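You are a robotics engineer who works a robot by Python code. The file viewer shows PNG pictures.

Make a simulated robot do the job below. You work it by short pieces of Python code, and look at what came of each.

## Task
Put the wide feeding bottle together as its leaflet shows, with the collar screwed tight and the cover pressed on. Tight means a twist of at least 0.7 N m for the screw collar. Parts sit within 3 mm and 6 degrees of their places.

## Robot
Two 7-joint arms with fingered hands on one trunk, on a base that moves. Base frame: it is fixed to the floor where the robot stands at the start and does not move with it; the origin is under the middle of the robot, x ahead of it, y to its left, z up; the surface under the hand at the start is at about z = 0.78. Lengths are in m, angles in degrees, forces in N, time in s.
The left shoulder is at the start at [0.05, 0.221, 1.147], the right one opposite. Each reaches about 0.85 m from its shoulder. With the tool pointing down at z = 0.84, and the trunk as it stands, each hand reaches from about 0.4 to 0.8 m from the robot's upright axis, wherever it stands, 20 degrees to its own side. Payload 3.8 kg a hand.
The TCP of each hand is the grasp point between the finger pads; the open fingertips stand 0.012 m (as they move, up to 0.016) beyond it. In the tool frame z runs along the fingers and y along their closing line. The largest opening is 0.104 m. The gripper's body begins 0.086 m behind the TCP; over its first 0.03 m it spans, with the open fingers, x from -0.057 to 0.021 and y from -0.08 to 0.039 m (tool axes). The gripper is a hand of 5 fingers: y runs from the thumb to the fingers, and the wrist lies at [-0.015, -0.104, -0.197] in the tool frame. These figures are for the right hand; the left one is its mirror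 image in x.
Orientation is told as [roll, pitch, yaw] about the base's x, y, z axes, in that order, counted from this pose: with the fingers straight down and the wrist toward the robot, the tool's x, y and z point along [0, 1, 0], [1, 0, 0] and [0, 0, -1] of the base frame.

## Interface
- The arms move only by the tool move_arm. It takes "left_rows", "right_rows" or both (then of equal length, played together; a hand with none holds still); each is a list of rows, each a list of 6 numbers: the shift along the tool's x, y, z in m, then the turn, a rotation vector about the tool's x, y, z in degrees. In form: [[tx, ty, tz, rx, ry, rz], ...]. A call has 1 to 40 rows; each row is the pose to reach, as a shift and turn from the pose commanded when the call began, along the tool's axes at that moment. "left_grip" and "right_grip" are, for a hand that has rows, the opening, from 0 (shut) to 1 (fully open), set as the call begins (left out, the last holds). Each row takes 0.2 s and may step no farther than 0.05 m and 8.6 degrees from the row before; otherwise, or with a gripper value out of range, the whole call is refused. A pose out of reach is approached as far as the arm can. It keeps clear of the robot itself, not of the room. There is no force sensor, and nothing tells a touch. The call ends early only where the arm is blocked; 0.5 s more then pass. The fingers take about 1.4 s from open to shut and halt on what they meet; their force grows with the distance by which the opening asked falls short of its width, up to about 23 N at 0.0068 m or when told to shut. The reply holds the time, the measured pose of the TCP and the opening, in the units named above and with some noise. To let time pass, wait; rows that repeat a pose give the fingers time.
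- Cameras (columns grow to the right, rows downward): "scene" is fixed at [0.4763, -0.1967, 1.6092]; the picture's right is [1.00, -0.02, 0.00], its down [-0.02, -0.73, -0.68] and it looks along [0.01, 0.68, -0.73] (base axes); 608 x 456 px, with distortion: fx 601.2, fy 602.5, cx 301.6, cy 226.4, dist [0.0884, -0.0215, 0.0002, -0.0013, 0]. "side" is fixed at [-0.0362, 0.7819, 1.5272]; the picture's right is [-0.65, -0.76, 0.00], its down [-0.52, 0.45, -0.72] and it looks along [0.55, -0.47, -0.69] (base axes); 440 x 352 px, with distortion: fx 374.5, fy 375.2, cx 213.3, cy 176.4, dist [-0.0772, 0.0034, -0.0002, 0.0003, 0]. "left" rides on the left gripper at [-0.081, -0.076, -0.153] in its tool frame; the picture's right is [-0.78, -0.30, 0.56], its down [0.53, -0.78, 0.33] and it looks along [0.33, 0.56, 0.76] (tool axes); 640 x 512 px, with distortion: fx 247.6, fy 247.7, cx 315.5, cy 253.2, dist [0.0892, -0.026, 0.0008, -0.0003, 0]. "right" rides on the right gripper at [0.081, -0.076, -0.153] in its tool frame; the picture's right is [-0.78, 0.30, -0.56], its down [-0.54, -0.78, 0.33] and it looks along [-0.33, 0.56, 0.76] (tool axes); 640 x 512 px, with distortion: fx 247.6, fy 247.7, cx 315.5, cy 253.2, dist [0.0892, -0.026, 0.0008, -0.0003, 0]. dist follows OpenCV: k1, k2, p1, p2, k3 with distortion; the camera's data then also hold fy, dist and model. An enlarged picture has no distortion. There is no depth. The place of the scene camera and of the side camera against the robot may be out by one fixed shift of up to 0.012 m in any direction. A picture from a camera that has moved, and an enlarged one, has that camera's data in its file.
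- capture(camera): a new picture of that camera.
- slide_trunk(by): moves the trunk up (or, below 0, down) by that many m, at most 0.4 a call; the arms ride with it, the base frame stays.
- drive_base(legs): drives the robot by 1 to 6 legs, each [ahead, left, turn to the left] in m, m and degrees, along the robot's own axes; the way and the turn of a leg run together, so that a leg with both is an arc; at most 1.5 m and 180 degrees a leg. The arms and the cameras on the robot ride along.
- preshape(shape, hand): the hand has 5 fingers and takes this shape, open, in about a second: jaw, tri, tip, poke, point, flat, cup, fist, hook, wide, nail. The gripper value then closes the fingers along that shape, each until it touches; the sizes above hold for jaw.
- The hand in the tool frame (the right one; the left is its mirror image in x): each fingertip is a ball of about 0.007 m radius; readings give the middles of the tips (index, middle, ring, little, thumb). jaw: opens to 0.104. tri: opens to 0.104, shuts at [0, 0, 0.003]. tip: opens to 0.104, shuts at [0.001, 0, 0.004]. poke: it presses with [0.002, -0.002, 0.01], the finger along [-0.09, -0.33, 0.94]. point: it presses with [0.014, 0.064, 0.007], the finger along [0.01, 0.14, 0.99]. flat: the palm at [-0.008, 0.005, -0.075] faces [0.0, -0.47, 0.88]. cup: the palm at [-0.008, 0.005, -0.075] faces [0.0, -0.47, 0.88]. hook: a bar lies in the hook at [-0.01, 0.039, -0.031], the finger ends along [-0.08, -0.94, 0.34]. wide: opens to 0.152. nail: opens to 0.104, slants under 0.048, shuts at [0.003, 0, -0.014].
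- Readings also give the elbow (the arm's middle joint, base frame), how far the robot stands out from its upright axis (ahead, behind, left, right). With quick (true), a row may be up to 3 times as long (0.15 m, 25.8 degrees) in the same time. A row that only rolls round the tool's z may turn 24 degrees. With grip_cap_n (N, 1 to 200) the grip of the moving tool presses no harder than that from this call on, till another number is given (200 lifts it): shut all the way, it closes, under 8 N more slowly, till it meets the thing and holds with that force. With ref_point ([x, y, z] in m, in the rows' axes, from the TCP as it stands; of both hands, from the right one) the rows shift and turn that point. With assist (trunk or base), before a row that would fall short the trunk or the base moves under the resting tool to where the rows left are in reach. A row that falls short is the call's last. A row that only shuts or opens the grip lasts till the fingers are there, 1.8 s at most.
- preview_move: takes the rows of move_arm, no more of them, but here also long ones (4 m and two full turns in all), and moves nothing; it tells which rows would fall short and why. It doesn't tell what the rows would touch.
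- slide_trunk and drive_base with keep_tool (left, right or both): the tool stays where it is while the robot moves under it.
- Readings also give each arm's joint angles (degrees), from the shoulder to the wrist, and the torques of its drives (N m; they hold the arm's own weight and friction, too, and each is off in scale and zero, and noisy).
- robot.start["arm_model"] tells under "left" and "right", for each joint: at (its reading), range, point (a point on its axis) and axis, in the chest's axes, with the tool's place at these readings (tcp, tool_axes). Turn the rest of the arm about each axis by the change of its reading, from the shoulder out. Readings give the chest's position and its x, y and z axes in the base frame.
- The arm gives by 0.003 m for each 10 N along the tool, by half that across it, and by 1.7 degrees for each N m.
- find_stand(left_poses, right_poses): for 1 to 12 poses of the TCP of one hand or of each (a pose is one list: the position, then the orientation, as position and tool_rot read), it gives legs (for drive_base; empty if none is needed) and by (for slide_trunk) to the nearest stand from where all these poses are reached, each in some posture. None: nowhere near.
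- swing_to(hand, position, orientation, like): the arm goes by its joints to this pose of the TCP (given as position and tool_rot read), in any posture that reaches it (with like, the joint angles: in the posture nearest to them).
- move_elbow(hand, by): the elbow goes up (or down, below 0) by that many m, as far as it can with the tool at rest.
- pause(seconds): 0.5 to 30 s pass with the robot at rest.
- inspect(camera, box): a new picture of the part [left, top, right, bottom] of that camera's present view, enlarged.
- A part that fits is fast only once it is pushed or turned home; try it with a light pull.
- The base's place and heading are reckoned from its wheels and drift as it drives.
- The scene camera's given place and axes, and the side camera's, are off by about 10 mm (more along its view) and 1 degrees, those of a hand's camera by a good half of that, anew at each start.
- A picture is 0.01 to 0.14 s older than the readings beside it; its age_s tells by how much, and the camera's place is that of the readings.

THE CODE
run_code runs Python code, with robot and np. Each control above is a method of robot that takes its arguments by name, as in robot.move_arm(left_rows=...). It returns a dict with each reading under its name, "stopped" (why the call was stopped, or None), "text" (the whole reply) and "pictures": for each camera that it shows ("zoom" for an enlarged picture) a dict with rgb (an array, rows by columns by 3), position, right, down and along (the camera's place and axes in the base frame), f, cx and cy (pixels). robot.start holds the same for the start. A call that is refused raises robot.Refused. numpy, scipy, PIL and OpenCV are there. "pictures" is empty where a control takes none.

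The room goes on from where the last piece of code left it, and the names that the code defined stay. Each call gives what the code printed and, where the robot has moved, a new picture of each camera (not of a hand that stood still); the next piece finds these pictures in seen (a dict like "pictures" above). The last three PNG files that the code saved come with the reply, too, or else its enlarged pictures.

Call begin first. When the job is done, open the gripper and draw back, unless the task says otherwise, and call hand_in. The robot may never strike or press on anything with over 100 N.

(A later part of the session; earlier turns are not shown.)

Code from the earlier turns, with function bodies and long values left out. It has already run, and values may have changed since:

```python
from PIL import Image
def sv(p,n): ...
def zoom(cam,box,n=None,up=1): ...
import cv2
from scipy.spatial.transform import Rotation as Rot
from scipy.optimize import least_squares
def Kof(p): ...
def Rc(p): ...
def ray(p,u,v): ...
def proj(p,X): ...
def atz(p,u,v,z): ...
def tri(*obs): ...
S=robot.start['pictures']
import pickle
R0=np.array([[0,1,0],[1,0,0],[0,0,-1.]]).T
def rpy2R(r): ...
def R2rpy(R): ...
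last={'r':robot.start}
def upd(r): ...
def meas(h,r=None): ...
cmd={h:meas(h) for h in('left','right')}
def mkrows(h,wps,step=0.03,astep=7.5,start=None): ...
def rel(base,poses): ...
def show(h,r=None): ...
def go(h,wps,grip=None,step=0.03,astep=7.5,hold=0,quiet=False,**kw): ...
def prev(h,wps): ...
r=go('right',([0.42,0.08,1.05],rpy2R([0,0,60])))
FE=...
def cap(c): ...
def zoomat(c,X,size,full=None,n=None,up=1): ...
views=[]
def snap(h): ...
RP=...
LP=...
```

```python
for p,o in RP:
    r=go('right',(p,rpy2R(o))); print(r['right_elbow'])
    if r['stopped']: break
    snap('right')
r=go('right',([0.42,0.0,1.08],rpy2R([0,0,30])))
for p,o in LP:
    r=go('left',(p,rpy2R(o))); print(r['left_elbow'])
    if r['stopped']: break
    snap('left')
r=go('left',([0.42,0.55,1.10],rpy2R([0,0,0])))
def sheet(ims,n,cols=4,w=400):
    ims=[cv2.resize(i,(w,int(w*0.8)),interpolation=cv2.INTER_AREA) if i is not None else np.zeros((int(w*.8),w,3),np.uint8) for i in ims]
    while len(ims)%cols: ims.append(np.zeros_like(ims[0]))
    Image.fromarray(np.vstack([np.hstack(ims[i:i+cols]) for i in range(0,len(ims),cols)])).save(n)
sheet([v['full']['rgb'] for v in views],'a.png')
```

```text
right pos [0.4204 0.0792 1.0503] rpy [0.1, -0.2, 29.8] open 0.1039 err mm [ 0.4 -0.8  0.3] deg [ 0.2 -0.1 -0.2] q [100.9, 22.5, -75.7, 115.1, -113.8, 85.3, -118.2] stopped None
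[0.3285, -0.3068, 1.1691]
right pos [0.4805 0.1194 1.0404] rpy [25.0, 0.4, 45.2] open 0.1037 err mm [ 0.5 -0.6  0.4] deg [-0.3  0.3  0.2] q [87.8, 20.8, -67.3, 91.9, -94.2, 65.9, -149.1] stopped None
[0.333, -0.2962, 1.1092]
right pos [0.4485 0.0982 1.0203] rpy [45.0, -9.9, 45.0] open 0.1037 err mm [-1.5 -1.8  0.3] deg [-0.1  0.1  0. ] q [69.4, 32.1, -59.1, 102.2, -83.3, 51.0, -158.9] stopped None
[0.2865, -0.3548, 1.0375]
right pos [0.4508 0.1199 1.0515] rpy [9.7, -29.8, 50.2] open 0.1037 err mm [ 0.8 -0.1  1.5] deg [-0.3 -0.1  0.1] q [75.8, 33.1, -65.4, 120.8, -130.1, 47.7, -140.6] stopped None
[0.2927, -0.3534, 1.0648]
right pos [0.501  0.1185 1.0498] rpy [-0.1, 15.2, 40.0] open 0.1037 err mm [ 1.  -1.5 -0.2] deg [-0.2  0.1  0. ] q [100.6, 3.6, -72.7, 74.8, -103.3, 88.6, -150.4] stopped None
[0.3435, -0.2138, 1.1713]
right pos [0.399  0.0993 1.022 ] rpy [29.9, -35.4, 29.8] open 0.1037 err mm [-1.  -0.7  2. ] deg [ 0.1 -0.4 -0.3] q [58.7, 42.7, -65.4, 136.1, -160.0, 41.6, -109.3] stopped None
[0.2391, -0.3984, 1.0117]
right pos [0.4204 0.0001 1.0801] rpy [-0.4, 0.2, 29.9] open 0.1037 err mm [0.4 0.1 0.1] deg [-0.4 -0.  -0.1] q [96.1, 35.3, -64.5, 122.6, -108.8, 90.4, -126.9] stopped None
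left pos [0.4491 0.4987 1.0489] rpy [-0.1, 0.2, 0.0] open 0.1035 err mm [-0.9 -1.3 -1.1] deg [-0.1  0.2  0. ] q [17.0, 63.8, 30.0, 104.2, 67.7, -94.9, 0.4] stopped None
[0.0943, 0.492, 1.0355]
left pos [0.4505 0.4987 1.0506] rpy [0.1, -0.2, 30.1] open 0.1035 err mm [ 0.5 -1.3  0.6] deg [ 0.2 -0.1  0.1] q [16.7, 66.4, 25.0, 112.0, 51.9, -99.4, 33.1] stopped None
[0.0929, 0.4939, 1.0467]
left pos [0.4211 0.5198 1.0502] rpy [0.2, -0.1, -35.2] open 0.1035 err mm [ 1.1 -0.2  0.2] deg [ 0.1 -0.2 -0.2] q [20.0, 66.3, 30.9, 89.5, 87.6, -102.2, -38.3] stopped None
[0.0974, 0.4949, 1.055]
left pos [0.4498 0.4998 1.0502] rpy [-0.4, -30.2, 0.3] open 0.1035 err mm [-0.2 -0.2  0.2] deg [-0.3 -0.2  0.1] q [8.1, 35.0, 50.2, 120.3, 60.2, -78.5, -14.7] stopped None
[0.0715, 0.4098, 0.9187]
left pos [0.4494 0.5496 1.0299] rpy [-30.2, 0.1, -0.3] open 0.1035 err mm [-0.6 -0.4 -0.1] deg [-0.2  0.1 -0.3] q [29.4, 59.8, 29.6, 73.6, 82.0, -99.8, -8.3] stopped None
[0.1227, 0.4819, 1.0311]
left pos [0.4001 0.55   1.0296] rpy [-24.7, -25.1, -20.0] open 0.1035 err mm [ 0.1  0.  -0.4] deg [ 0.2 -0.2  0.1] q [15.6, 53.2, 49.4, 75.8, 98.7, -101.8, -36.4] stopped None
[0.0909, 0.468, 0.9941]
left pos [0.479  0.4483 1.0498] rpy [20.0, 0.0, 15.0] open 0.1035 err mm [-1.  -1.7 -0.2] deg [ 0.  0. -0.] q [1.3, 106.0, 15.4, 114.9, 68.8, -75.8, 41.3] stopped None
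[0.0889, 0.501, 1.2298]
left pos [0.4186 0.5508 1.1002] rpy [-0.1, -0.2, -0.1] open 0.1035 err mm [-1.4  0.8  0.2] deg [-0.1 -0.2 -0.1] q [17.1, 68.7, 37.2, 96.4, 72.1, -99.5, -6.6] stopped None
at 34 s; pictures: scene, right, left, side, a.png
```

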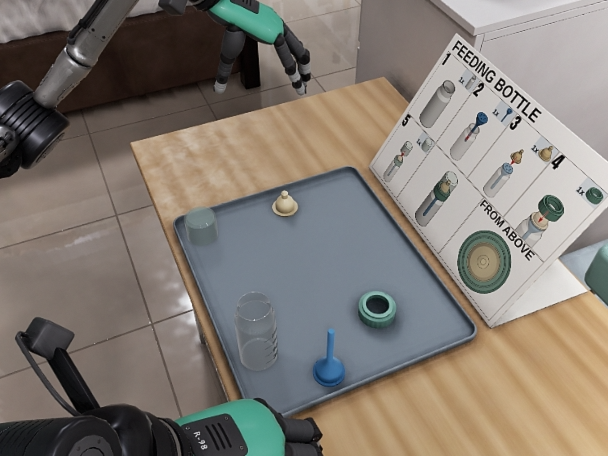

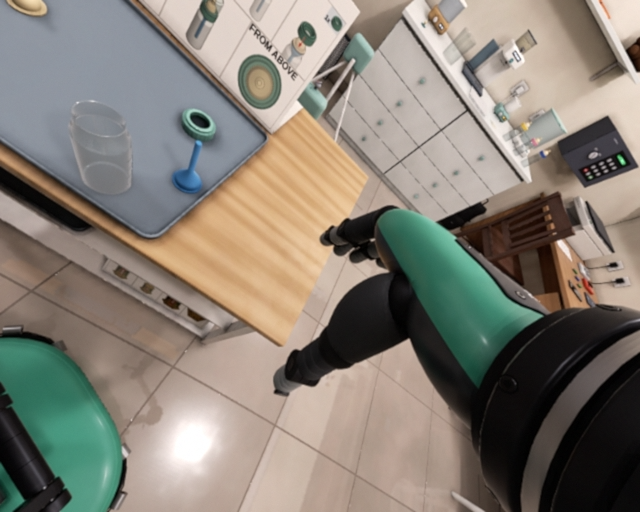

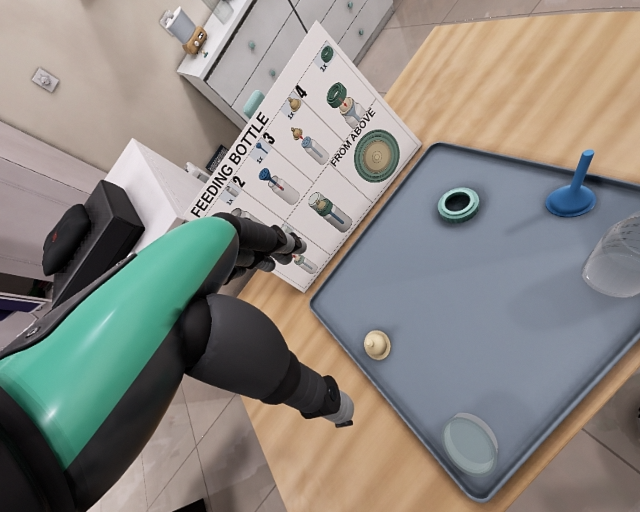

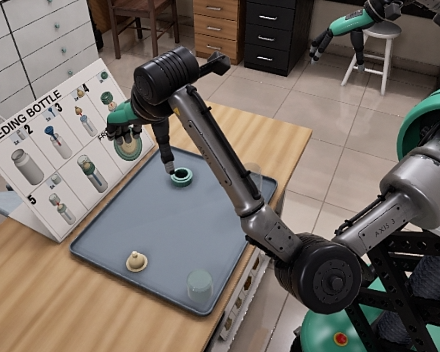

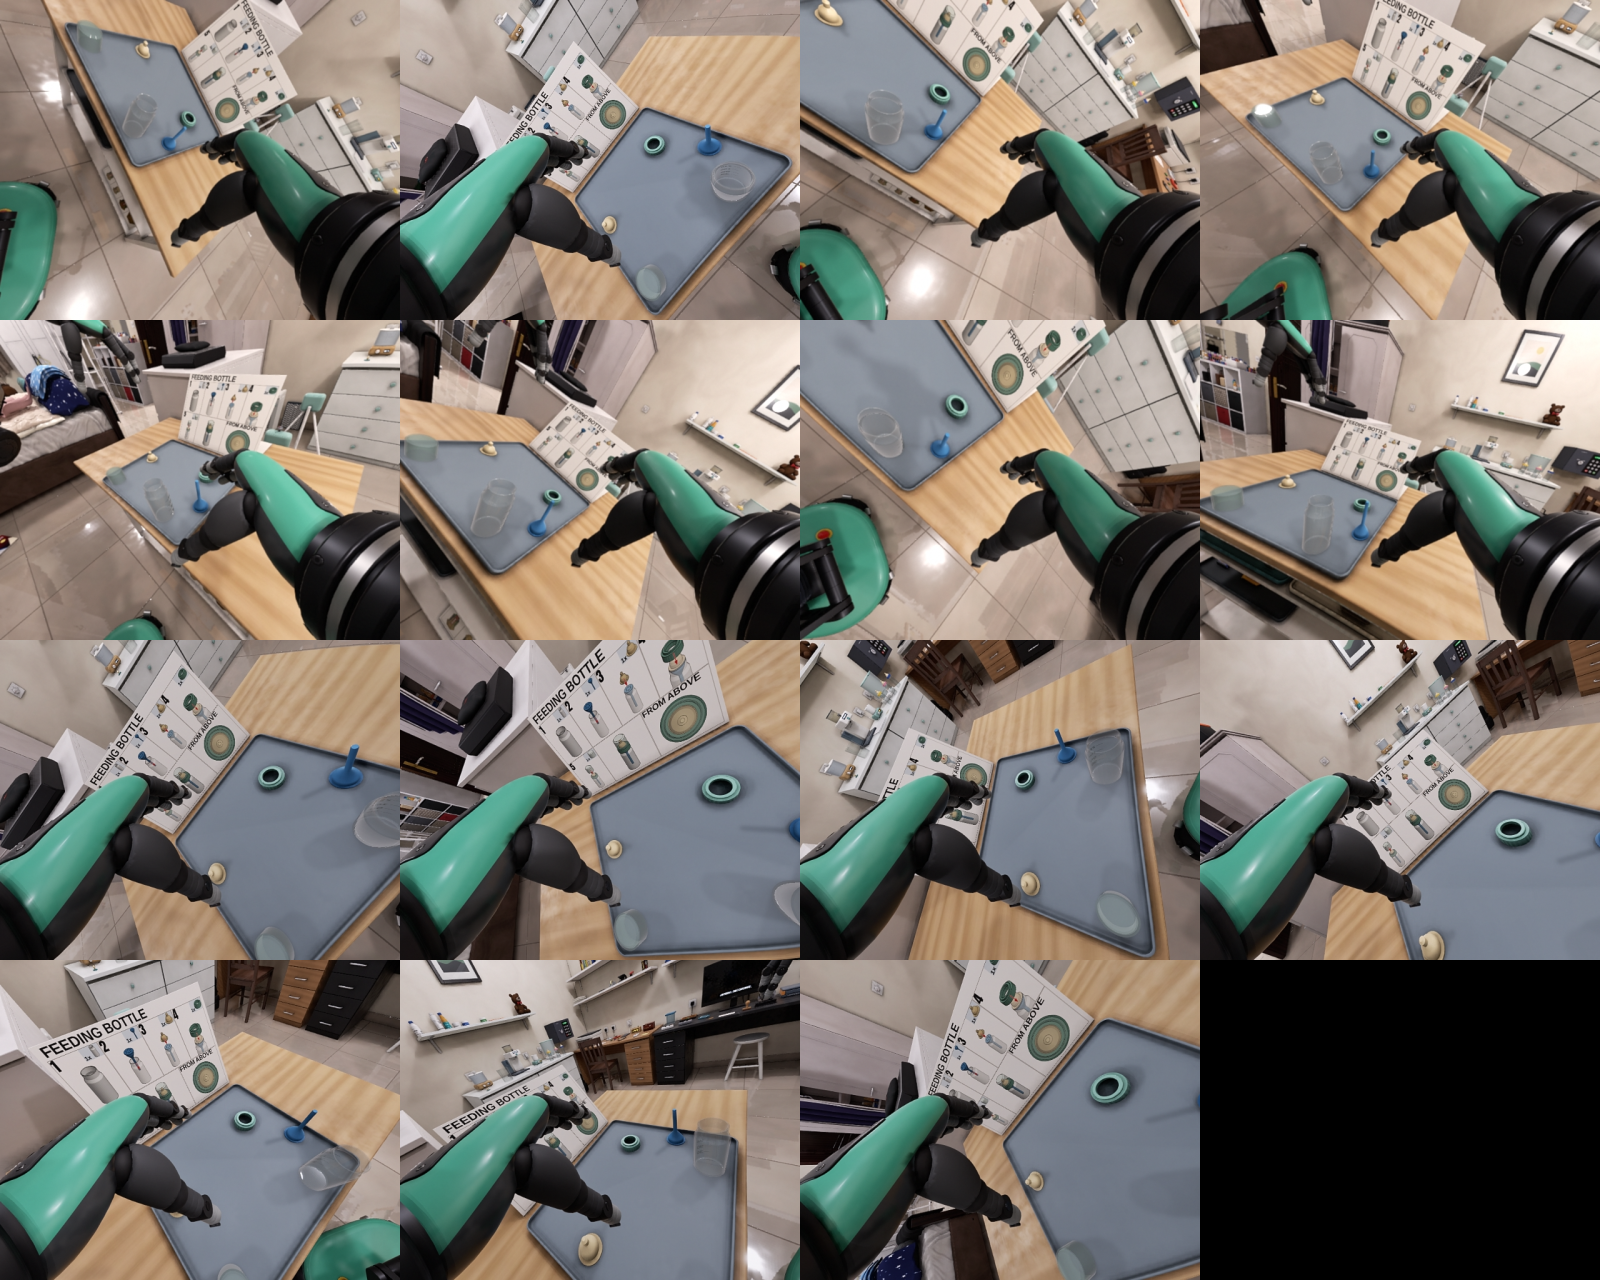

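```python
for c in('scene','side'):
    f=cap(c); V={'h':c,'full':f}
    for k,s in (('vent',0.16),('teat',0.12),('collar',0.12),('leaf',0.42),('bottle',0.2),('cover',0.12)):
        V[k]=zoomat(c,FE[k],s,f)
    views.append(V)
pickle.dump(views,open('views.pkl','wb'))
def camdirs(p,uv):
    K,d=Kof(p); xy=cv2.undistortPointsIter(np.array(uv,float).reshape(-1,1,2),K,d,None,None,(cv2.TERM_CRITERIA_COUNT,30,0)).reshape(-1,2)
    w=np.c_[xy,np.ones(len(xy))]; return w/np.linalg.norm(w,axis=1,keepdims=True)
# hand masks
mR=np.full((512,640),255,np.uint8); cv2.fillPoly(mR,[np.array([[312,232],[385,198],[450,215],[555,305],[640,295],[640,512],[470,512],[465,430],[410,350],[280,405],[265,370],[345,280]])],0)
mL=np.full((512,640),255,np.uint8); cv2.fillPoly(mL,[np.array([[315,240],[225,203],[170,220],[0,345],[0,512],[90,512],[190,385],[350,438],[365,400],[290,320],[250,290],[310,275]])],0)
sift=cv2.SIFT_create(nfeatures=4000,contrastThreshold=0.02,enable_precise_upscale=True)
BL=np.array([0.6215,0.7221,0.7911]);BR=np.array([0.7761,0.336,0.7947]);TR=np.array([0.8806,0.3987,1.0611])
ex=(BR-BL)/np.linalg.norm(BR-BL); ey=TR-BR; ey-=ex*(ey@ex); Hh=np.linalg.norm(ey); ey/=Hh
res=0.0006
gu,gv=np.meshgrid(np.arange(-0.02,0.44,res),np.arange(Hh+0.02,-0.02,-res))
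GP=BL+gu[...,None]*ex+gv[...,None]*ey
for V in views:
    f=V['full']; g=cv2.cvtColor(f['rgb'],cv2.COLOR_RGB2GRAY)
    m={'left':mL,'right':mR}.get(V['h'])
    kp,de=sift.detectAndCompute(g,m)
    V['F']=(camdirs(f,[k.pt for k in kp]),de,f['f'])
    z=V['leaf']; V['L']=None
    if z is not None:
        uv=proj(z,GP.reshape(-1,3)).reshape(*gu.shape,2).astype(np.float32)
        w=cv2.remap(cv2.cvtColor(z['rgb'],cv2.COLOR_RGB2GRAY),uv[...,0],uv[...,1],cv2.INTER_CUBIC)
        ok=(uv[...,0]>3)&(uv[...,0]<z['rgb'].shape[1]-3)&(uv[...,1]>3)&(uv[...,1]<z['rgb'].shape[0]-3)
        if m is not None:
            u2=proj(f,GP.reshape(-1,3)).reshape(*gu.shape,2).astype(np.float32)
            ok&=cv2.remap(m,u2[...,0],u2[...,1],cv2.INTER_NEAREST)>0
        kp,de=sift.detectAndCompute(w,cv2.erode(ok.astype(np.uint8)*255,np.ones((9,9))))
        pts=np.array([k.pt for k in kp]); X=BL+(-0.02+pts[:,:1]*res)*ex+(Hh+0.02-pts[:,1:]*res)*ey
        V['L']=(camdirs(z,proj(z,X)),de,z['f'],pts); V['w']=w
bf=cv2.BFMatcher()
def epi(oa,wa,ob,wb):
    t=ob-oa; t=t/np.linalg.norm(t,axis=-1,keepdims=True)
    na=np.cross(t,wa); nb=np.cross(t,wb)
    return np.sum(na*wb,-1)/np.sqrt(np.sum(na**2,-1)+np.sum(nb**2,-1)+1e-9)
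M=[]
for i,A in enumerate(views):
  for j,B in enumerate(views):
    if j<=i: continue
    for key in 'FL':
        if A[key] is None or B[key] is None: continue
        ms=[m for m,n in bf.knnMatch(A[key][1],B[key][1],k=2) if m.distance<0.7*n.distance]
        if len(ms)<8: continue
        ia=np.array([m.queryIdx for m in ms]); ib=np.array([m.trainIdx for m in ms])
        da,db=A[key][0][ia],B[key][0][ib]
        if key=='L':
            Hm,inl=cv2.findHomography(A['L'][3][ia],B['L'][3][ib],cv2.RANSAC,1.5)
            if Hm is None: continue
            ok=inl.ravel()>0
        else:
            e=epi(A['full']['position'],da@Rc(A['full']),B['full']['position'],db@Rc(B['full'])); ok=np.abs(e)<0.05
        if ok.sum()<8: continue
        idx=np.random.permutation(np.where(ok)[0])[:80]
        M.append((i,j,key,da[idx],db[idx]))
print(len(M),sum(len(m[3]) for m in M))
print([ (V['h'],np.abs(Rc(V['full'])-Rc(V['leaf'])).max().round(4),np.abs(V['full']['position']-V['leaf']['position']).max().round(4)) for V in views if V['leaf'] is not None])
```

```text
252 14410
[('right', np.float64(0.0), np.float64(0.0)), ('left', np.float64(0.0), np.float64(0.0)), ('right', np.float64(0.0), np.float64(0.0)), ('right', np.float64(0.0), np.float64(0.0)), ('right', np.float64(0.0), np.float64(0.0)), ('right', np.float64(0.0), np.float64(0.0)), ('right', np.float64(0.0), np.float64(0.0)), ('left', np.float64(0.0), np.float64(0.0)), ('left', np.float64(0.0), np.float64(0.0)), ('left', np.float64(0.0), np.float64(0.0)), ('left', np.float64(0.0), np.float64(0.0)), ('left', np.float64(0.0), np.float64(0.0)), ('left', np.float64(0.0), np.float64(0.0)), ('left', np.float64(0.0), np.float64(0.0)), ('scene', np.float64(0.0), np.float64(0.0)), ('side', np.float64(0.0), np.float64(0.0))]
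at 34 s; pictures: 166_zoom.png, 167_zoom.png, 168_zoom.png
```

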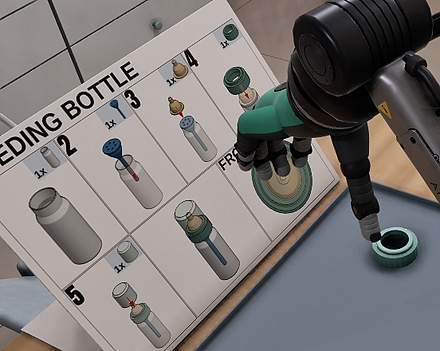

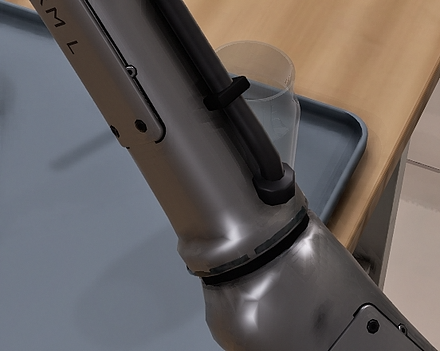

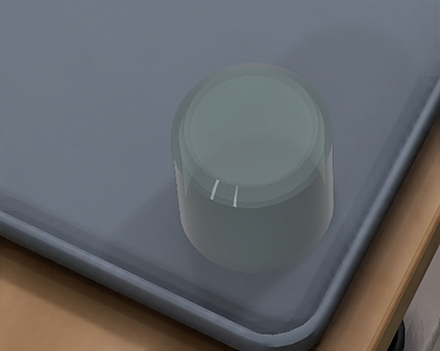

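```python
names=['left','right','scene','side']; NV=len(views)
I=np.concatenate([[m[0]]*len(m[3]) for m in M]);J=np.concatenate([[m[1]]*len(m[3]) for m in M])
DA=np.vstack([m[3] for m in M]);DB=np.vstack([m[4] for m in M]);KEY=np.concatenate([[m[2]=='L']*len(m[3]) for m in M])
P0=np.array([V['full']['position'] for V in views]);RC0=np.array([Rc(V['full']).T for V in views])
hid=np.array([names.index(V['h']) for V in views])
def poses(x):
    mt=x[:24].reshape(4,6)[hid]; pv=x[24:24+6*NV].reshape(NV,6)
    R=RC0@Rot.from_rotvec(mt[:,3:]).as_matrix()@Rot.from_rotvec(pv[:,3:]).as_matrix()
    P=P0+np.einsum('nij,nj->ni',RC0,mt[:,:3]+pv[:,:3]); return P,R
nrm=np.cross(ex,ey)
def resid(x,keep,parts=False):
    P,R=poses(x); wa=np.einsum('nij,nj->ni',R[I],DA); wb=np.einsum('nij,nj->ni',R[J],DB)
    e=epi(P[I],wa,P[J],wb)
    pl=x[-3:]; n=nrm+pl[0]*ex+pl[1]*ey; d=n@(BL+0.2*ex+0.14*ey)+pl[2]
    k=KEY
    ta=(d-P[I[k]]@n)/(wa[k]@n); tb=(d-P[J[k]]@n)/(wb[k]@n)
    dd=(P[I[k]]+wa[k]*ta[:,None])-(P[J[k]]+wb[k]*tb[:,None]); dd=np.c_[dd@ex,dd@ey]
    if parts: return e,dd
    pri=np.r_[(x[:24].reshape(4,6)/np.array([.012]*3+[.02]*3)).ravel(),(x[24:24+6*NV].reshape(NV,6)/np.array([.0005]*3+[.002]*3)).ravel()]
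    a=e[~k&keep]/0.0015; b=(dd[keep[k]]/0.0005).ravel()
    rob=lambda r:np.sign(r)*np.sqrt(np.log1p(r*r/sc**2))*sc
    return np.r_[rob(a)*0.5,rob(b)*0.3,pri]
x=np.zeros(24+6*NV+3); keep=np.ones(len(I),bool)
for sc in (10,3,1):
    s=least_squares(resid,x,args=(keep,),x_scale=0.001,max_nfev=15); x=s.x
    e,dd=resid(x,keep,True); print(sc,np.median(np.abs(e[~KEY])),np.median(np.linalg.norm(dd,axis=1)))
    if sc==3:
        keep=np.abs(e)<0.006
print(x[:24].reshape(4,6)*[1000,1000,1000,57.3,57.3,57.3])
print(x[24:24+6*NV].reshape(NV,6)*[1000,1000,1000,57.3,57.3,57.3])
cov=np.linalg.inv(s.jac.T@s.jac); print(np.sqrt(np.diag(cov))[:24].reshape(4,6)*[1000,1000,1000,57.3,57.3,57.3])
```

```text
10 0.000776895810768857 0.00023322629486085392
3 0.0007151168692040694 0.00016400157989578714
1 0.0006977986281016446 0.0001548075348831057
[[ 4.2532 -6.1204  6.2729  0.1917 -0.3144 -0.3932]
 [ 1.6556  1.8196 -8.1119  0.1215 -0.1966 -0.1255]
 [-5.2151  4.7291  4.6051  0.1361 -0.4836 -0.4623]
 [-1.6521  4.754  -1.2893 -0.4196 -0.6334  0.1794]]
[[ 0.1576 -0.1828 -0.4145  0.1192 -0.0193 -0.0716]
 [ 0.007   0.3002 -0.4572 -0.1119 -0.0578  0.0325]
 [-0.2443  0.3049  0.1408 -0.0667  0.0643 -0.0102]
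 [ 0.0497 -0.3257  0.2598  0.0034 -0.028   0.0064]
 [ 0.1966  0.3734 -0.2356 -0.0796  0.0334  0.0552]
 [-0.4536 -0.1905  0.3347  0.003  -0.0324 -0.0483]
 [ 0.2231 -0.1415 -0.0802  0.0537  0.035   0.0308]
 [ 0.0735  0.1651 -0.019  -0.0321 -0.0549  0.0365]
 [-0.0014 -0.15    0.9542 -0.0066  0.0559 -0.0364]
 [ 0.1283  0.1319 -0.0282 -0.0255 -0.0023  0.0139]
 [ 0.0828 -0.0584  0.101   0.0169  0.0148  0.031 ]
 [-0.09   -0.5766 -0.0234  0.1213 -0.0062 -0.1004]
 [ 0.263   0.0652 -0.4279  0.0409  0.0597  0.0146]
 [-0.2814  0.1306  0.1897 -0.0541 -0.0476 -0.0125]
 [-0.1012  0.1469 -0.2975  0.0209 -0.0197  0.0535]
 [-0.0091  0.0082  0.008   0.0014 -0.0048 -0.0046]
 [-0.0029  0.0083 -0.0022 -0.0042 -0.0063  0.0018]]
[[0.5825 0.6321 0.8073 0.089  0.0813 0.0839]
 [0.7736 0.7795 1.1211 0.089  0.0876 0.0859]
 [1.7269 1.7745 2.2249 0.1532 0.1501 0.1428]
 [1.8515 2.0574 2.142  0.1569 0.157  0.1512]]
at 34 s; pictures: none, as the robot has not moved
```

```python
MT={n:x[:24].reshape(4,6)[i].copy() for i,n in enumerate(names)}
pickle.dump(MT,open('mt.pkl','wb'))
def fix(p,c,extra=np.zeros(6)):
    if p is None or p.get('fixed'): return p
    q=dict(p); R=Rc(p).T; m=MT[c]
    q['position']=np.array(p['position'])+R@(m[:3]+extra[:3]); R=R@Rot.from_rotvec(m[3:]).as_matrix()@Rot.from_rotvec(extra[3:]).as_matrix()
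    q['right'],q['down'],q['along']=R.T; q['fixed']=True; return q
for i,V in enumerate(views):
    for k in ['full']+list(FE): V[k]=fix(V[k],V['h'],x[24+6*i:30+6*i])
_zoom=zoom
def zoom(cam,box,n=None,up=1): return fix(_zoom(cam,box,n,up),cam)
def cap(c): return fix(robot.capture(camera=c)['pictures'][c],c)
def lab(p,t):
    if p is None: return None
    im=p['rgb'].copy(); cv2.putText(im,str(t),(5,30),0,1,(255,255,0),2); return im
sheet([lab(V['bottle'],i) for i,V in enumerate(views) if V['bottle'] is not None],'a.png',4,480)
sheet([lab(V['vent'],i) for i,V in enumerate(views) if V['vent'] is not None],'b.png',4,480)
```

```text
at 34 s; pictures: a.png, b.png
```

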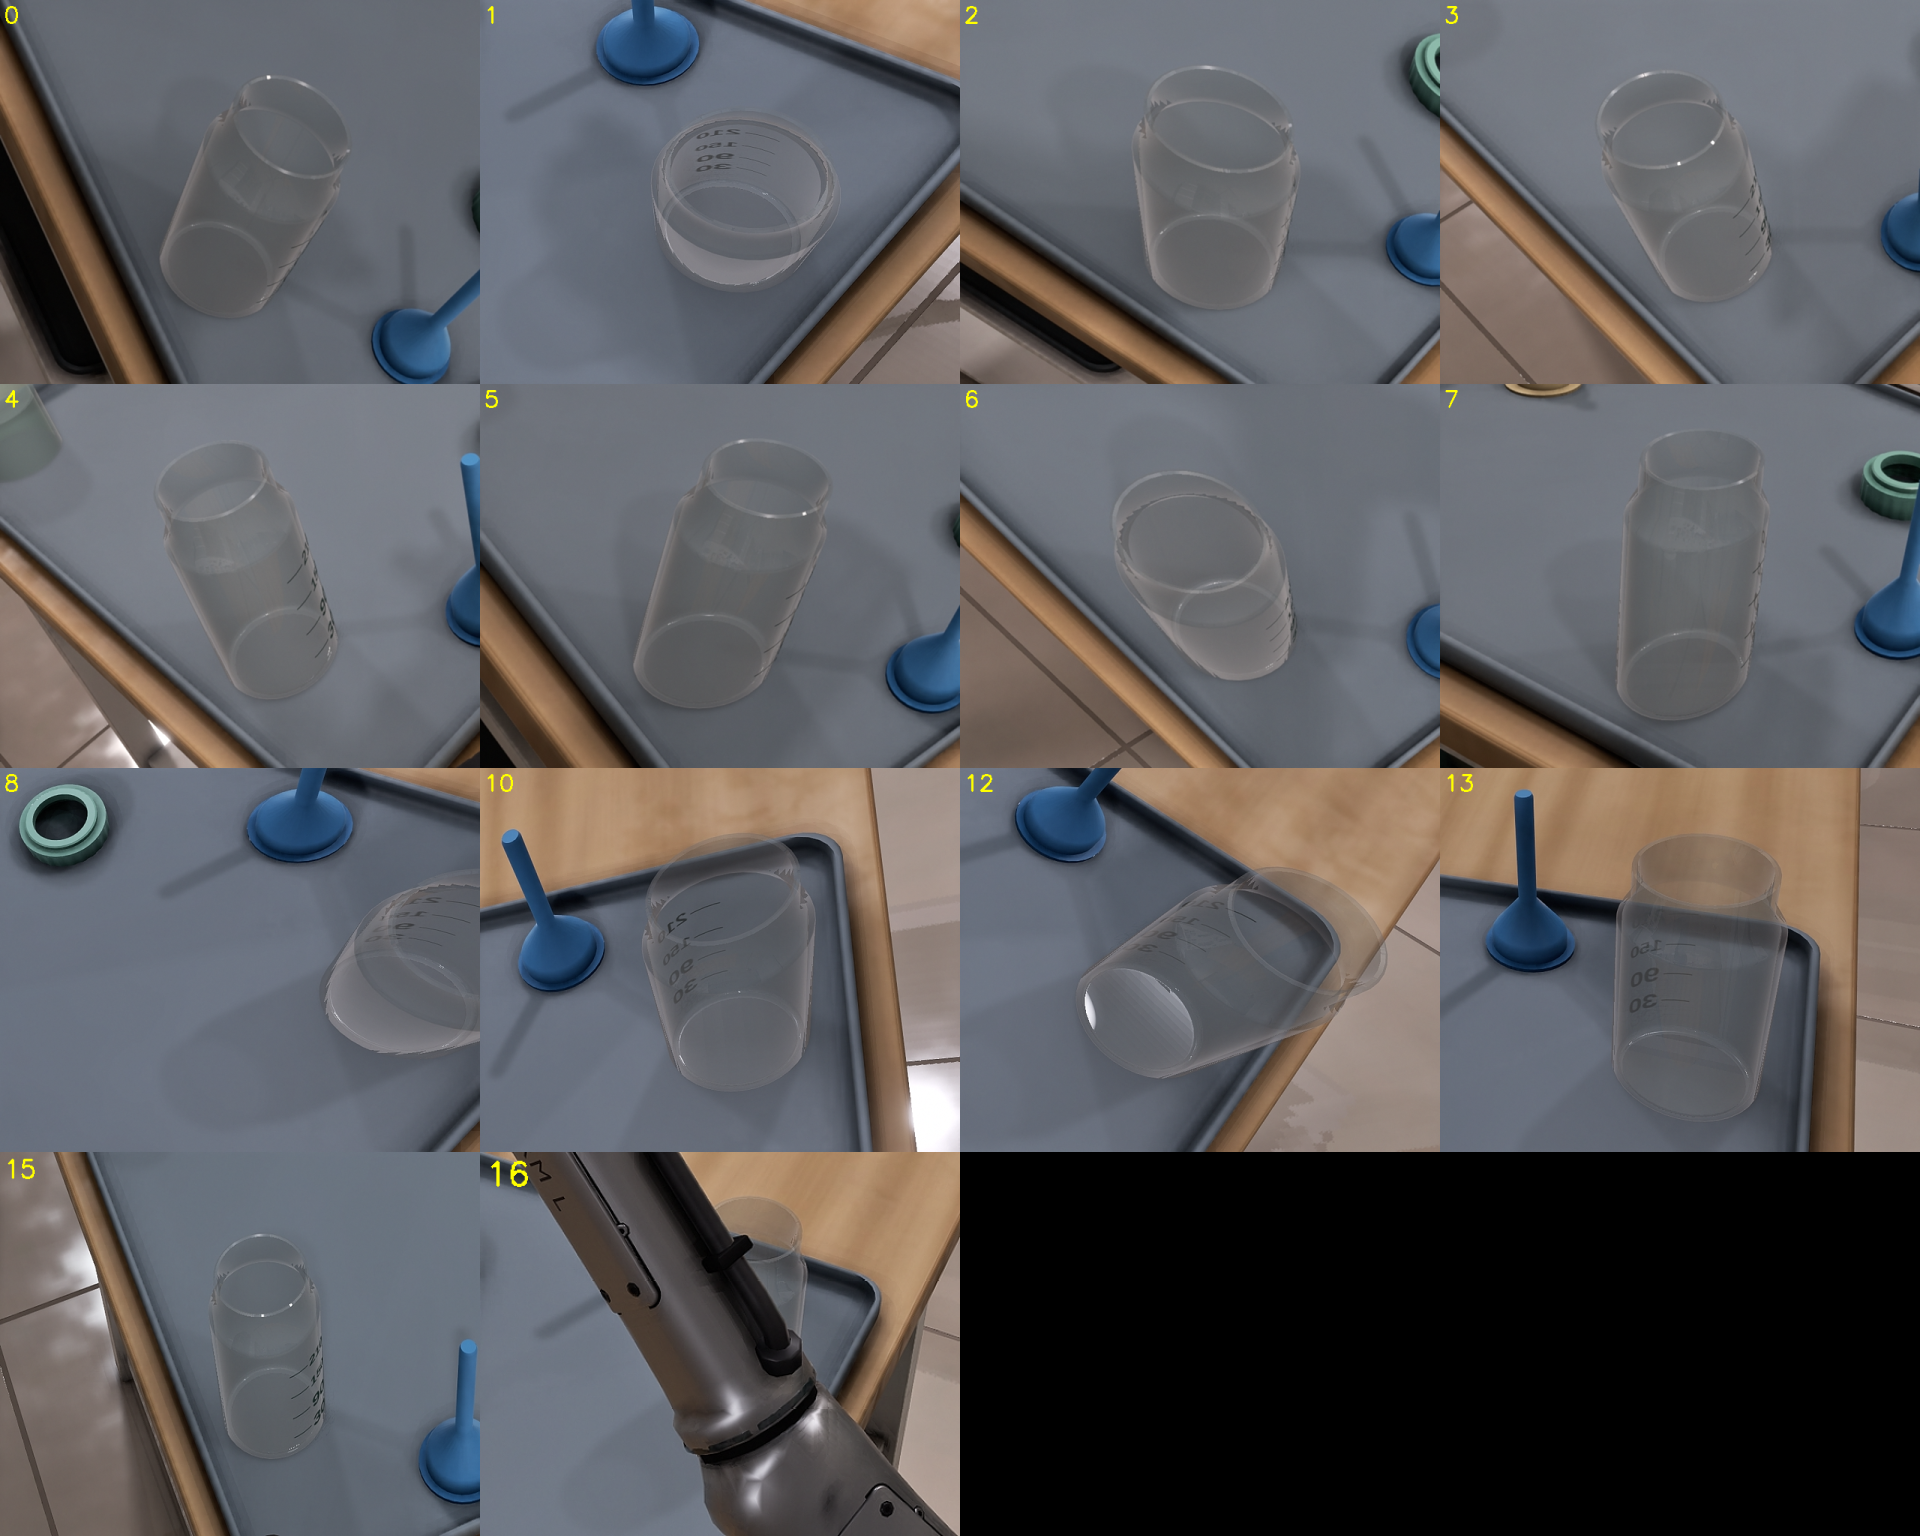

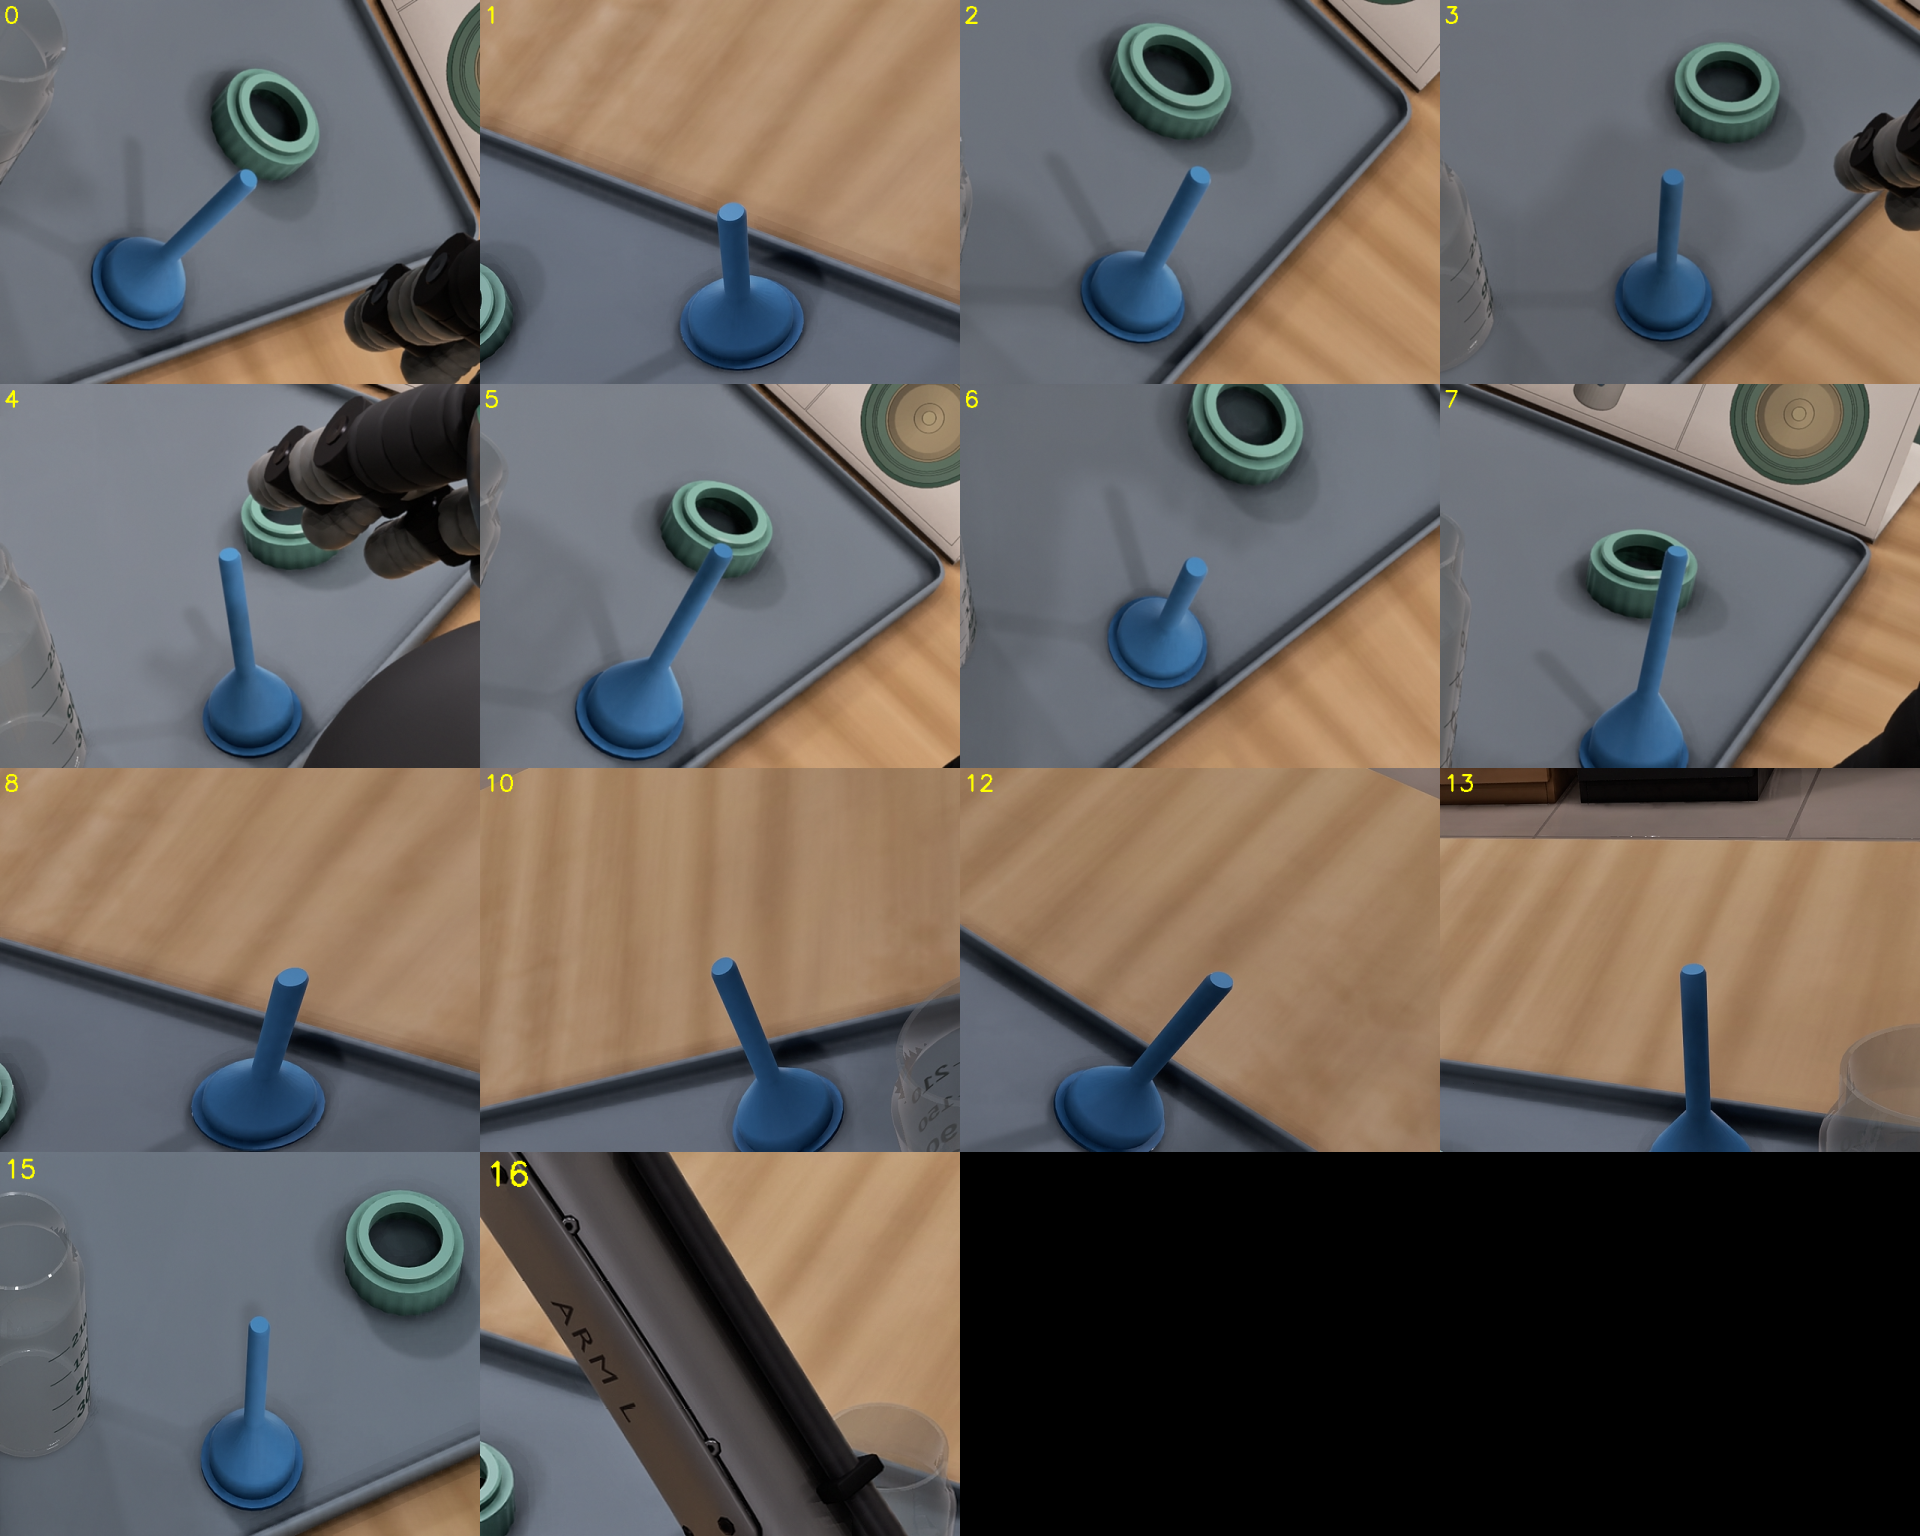

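```python
def cell(p,u,v,w=480):
    H,W=p['rgb'].shape[:2]; h=int(w*.8)
    return ((u%w+.5)*W/w-.5,(v%h+.5)*H/h-.5)
th=np.linspace(0,2*np.pi,241)
def circ(c,r,n=(0,0,1)):
    n=np.array(n,float);n/=np.linalg.norm(n); a=np.cross(n,[1,0,0] if abs(n[0])<.9 else [0,1,0]);a/=np.linalg.norm(a);b=np.cross(n,a)
    return np.array(c)+r*(np.cos(th)[:,None]*a+np.sin(th)[:,None]*b)
def dist2poly(P,q):
    a=P[:-1];d=P[1:]-a; t=np.clip(((q-a)*d).sum(1)/((d*d).sum(1)+1e-12),0,1); e=q-(a+t[:,None]*d); k=np.argmin((e*e).sum(1))
    return (e[k,0]*d[k,1]-e[k,1]*d[k,0])/(np.linalg.norm(d[k])+1e-12)
def fitc(obs,x0,fixed={}):
    free=[i for i in range(len(x0)) if i not in fixed]
    def full(y):
        z=np.array(x0,float); z[free]=y
        for k,v in fixed.items(): z[k]=v
        return z
    def f(y):
        z=full(y); C=circ(z[:3],z[3],(z[4],z[5],1) if len(z)>4 else (0,0,1)); out=[]
        for p,pts in obs:
            P=proj(p,C); s=np.linalg.norm(z[:3]-p['position'])/p['f']*1000
            out+=[dist2poly(P,np.array(q,float))*s for q in pts]
        return out
    s=least_squares(f,np.array(x0,float)[free],x_scale=0.001,loss='soft_l1',f_scale=0.5)
    return full(s.x),np.round(s.fun,1)
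def ob(i,k,pts): return (views[i][k],[cell(views[i][k],*q) for q in pts])
vt={0:(248,179),1:(731,212),2:(1200,175),3:(1673,177),4:(229,554),5:(722,551),6:(1197,567),7:(1677,551),8:(292,977),10:(723,966),12:(1221,980),13:(1693,969),15:(259,1324)}
print('vent tip',tri(*[(views[i]['vent'],*cell(views[i]['vent'],*q)) for i,q in vt.items()]))
print('vent flange',fitc([ob(1,'vent',[(681,322),(803,318),(742,368)]),ob(3,'vent',[(1616,298),(1712,298),(1664,340)]),ob(4,'vent',[(203,715),(302,715),(252,757)]),ob(8,'vent',[(192,1108),(325,1102),(255,1148)]),ob(15,'vent',[(201,1462),(303,1462),(252,1508)]),ob(13,'bottle',[(1486,945),(1575,947),(1530,970)])],[.52,.26,.78,.025]))
print('rim',fitc([ob(2,'bottle',[(1205,67),(1148,105),(1291,133),(1235,171)]),ob(3,'bottle',[(1665,71),(1597,125),(1655,168),(1724,112)]),ob(4,'bottle',[(228,442),(156,492),(195,518),(268,466)]),ob(5,'bottle',[(757,439),(830,487),(785,516),(707,467)]),ob(7,'bottle',[(1702,432),(1641,459),(1763,461),(1702,489)]),ob(13,'bottle',[(1700,835),(1632,866),(1781,876),(1712,908)]),ob(15,'bottle',[(262,1235),(262,1316),(216,1276),(308,1276)])],[.405,.3,.91,.028]))
sheet([lab(V['collar'],i) for i,V in enumerate(views) if V['collar'] is not None][:12],'a.png',4,480)
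sheet([lab(V['teat'],i) for i,V in enumerate(views) if V['teat'] is not None],'b.png',4,480)
sheet([lab(V['cover'],i) for i,V in enumerate(views) if V['cover'] is not None],'c.png',4,480)
```

```text
vent tip (array([0.516 , 0.2666, 0.8941]), [0.0003, 0.0005, 0.0003, 0.0002, 0.0004, 0.0001, 0.0007, 0.0003, 0.0001, 0.0004, 0.0004, 0.0002, 0.0003])
vent flange (array([0.516 , 0.2665, 0.7857, 0.0244]), array([ 0. ,  0.7, -0.2,  0.6, -0.2,  0.2, -0.2,  0.1, -0.2,  0.3, -0.5,  0.4,  0.2, -0.3,  0.5, -0.2, -0.7, -0.6]))
rim (array([0.4087, 0.2978, 0.9115, 0.0241]), array([ 0.1,  0.5,  0.7,  0.1, -0.1, -0.3, -0.3,  0.2, -0.1, -0.3,  1.3, -0. , -0.5,  0. ,  0.3,  1.5,  1.2, -0.2, -0.4, -0. ,  0. , -0.3, -2.1, -0.3,  0.3,
       -0.3,  0.4, -0.3]))
at 34 s; pictures: a.png, b.png, c.png
```

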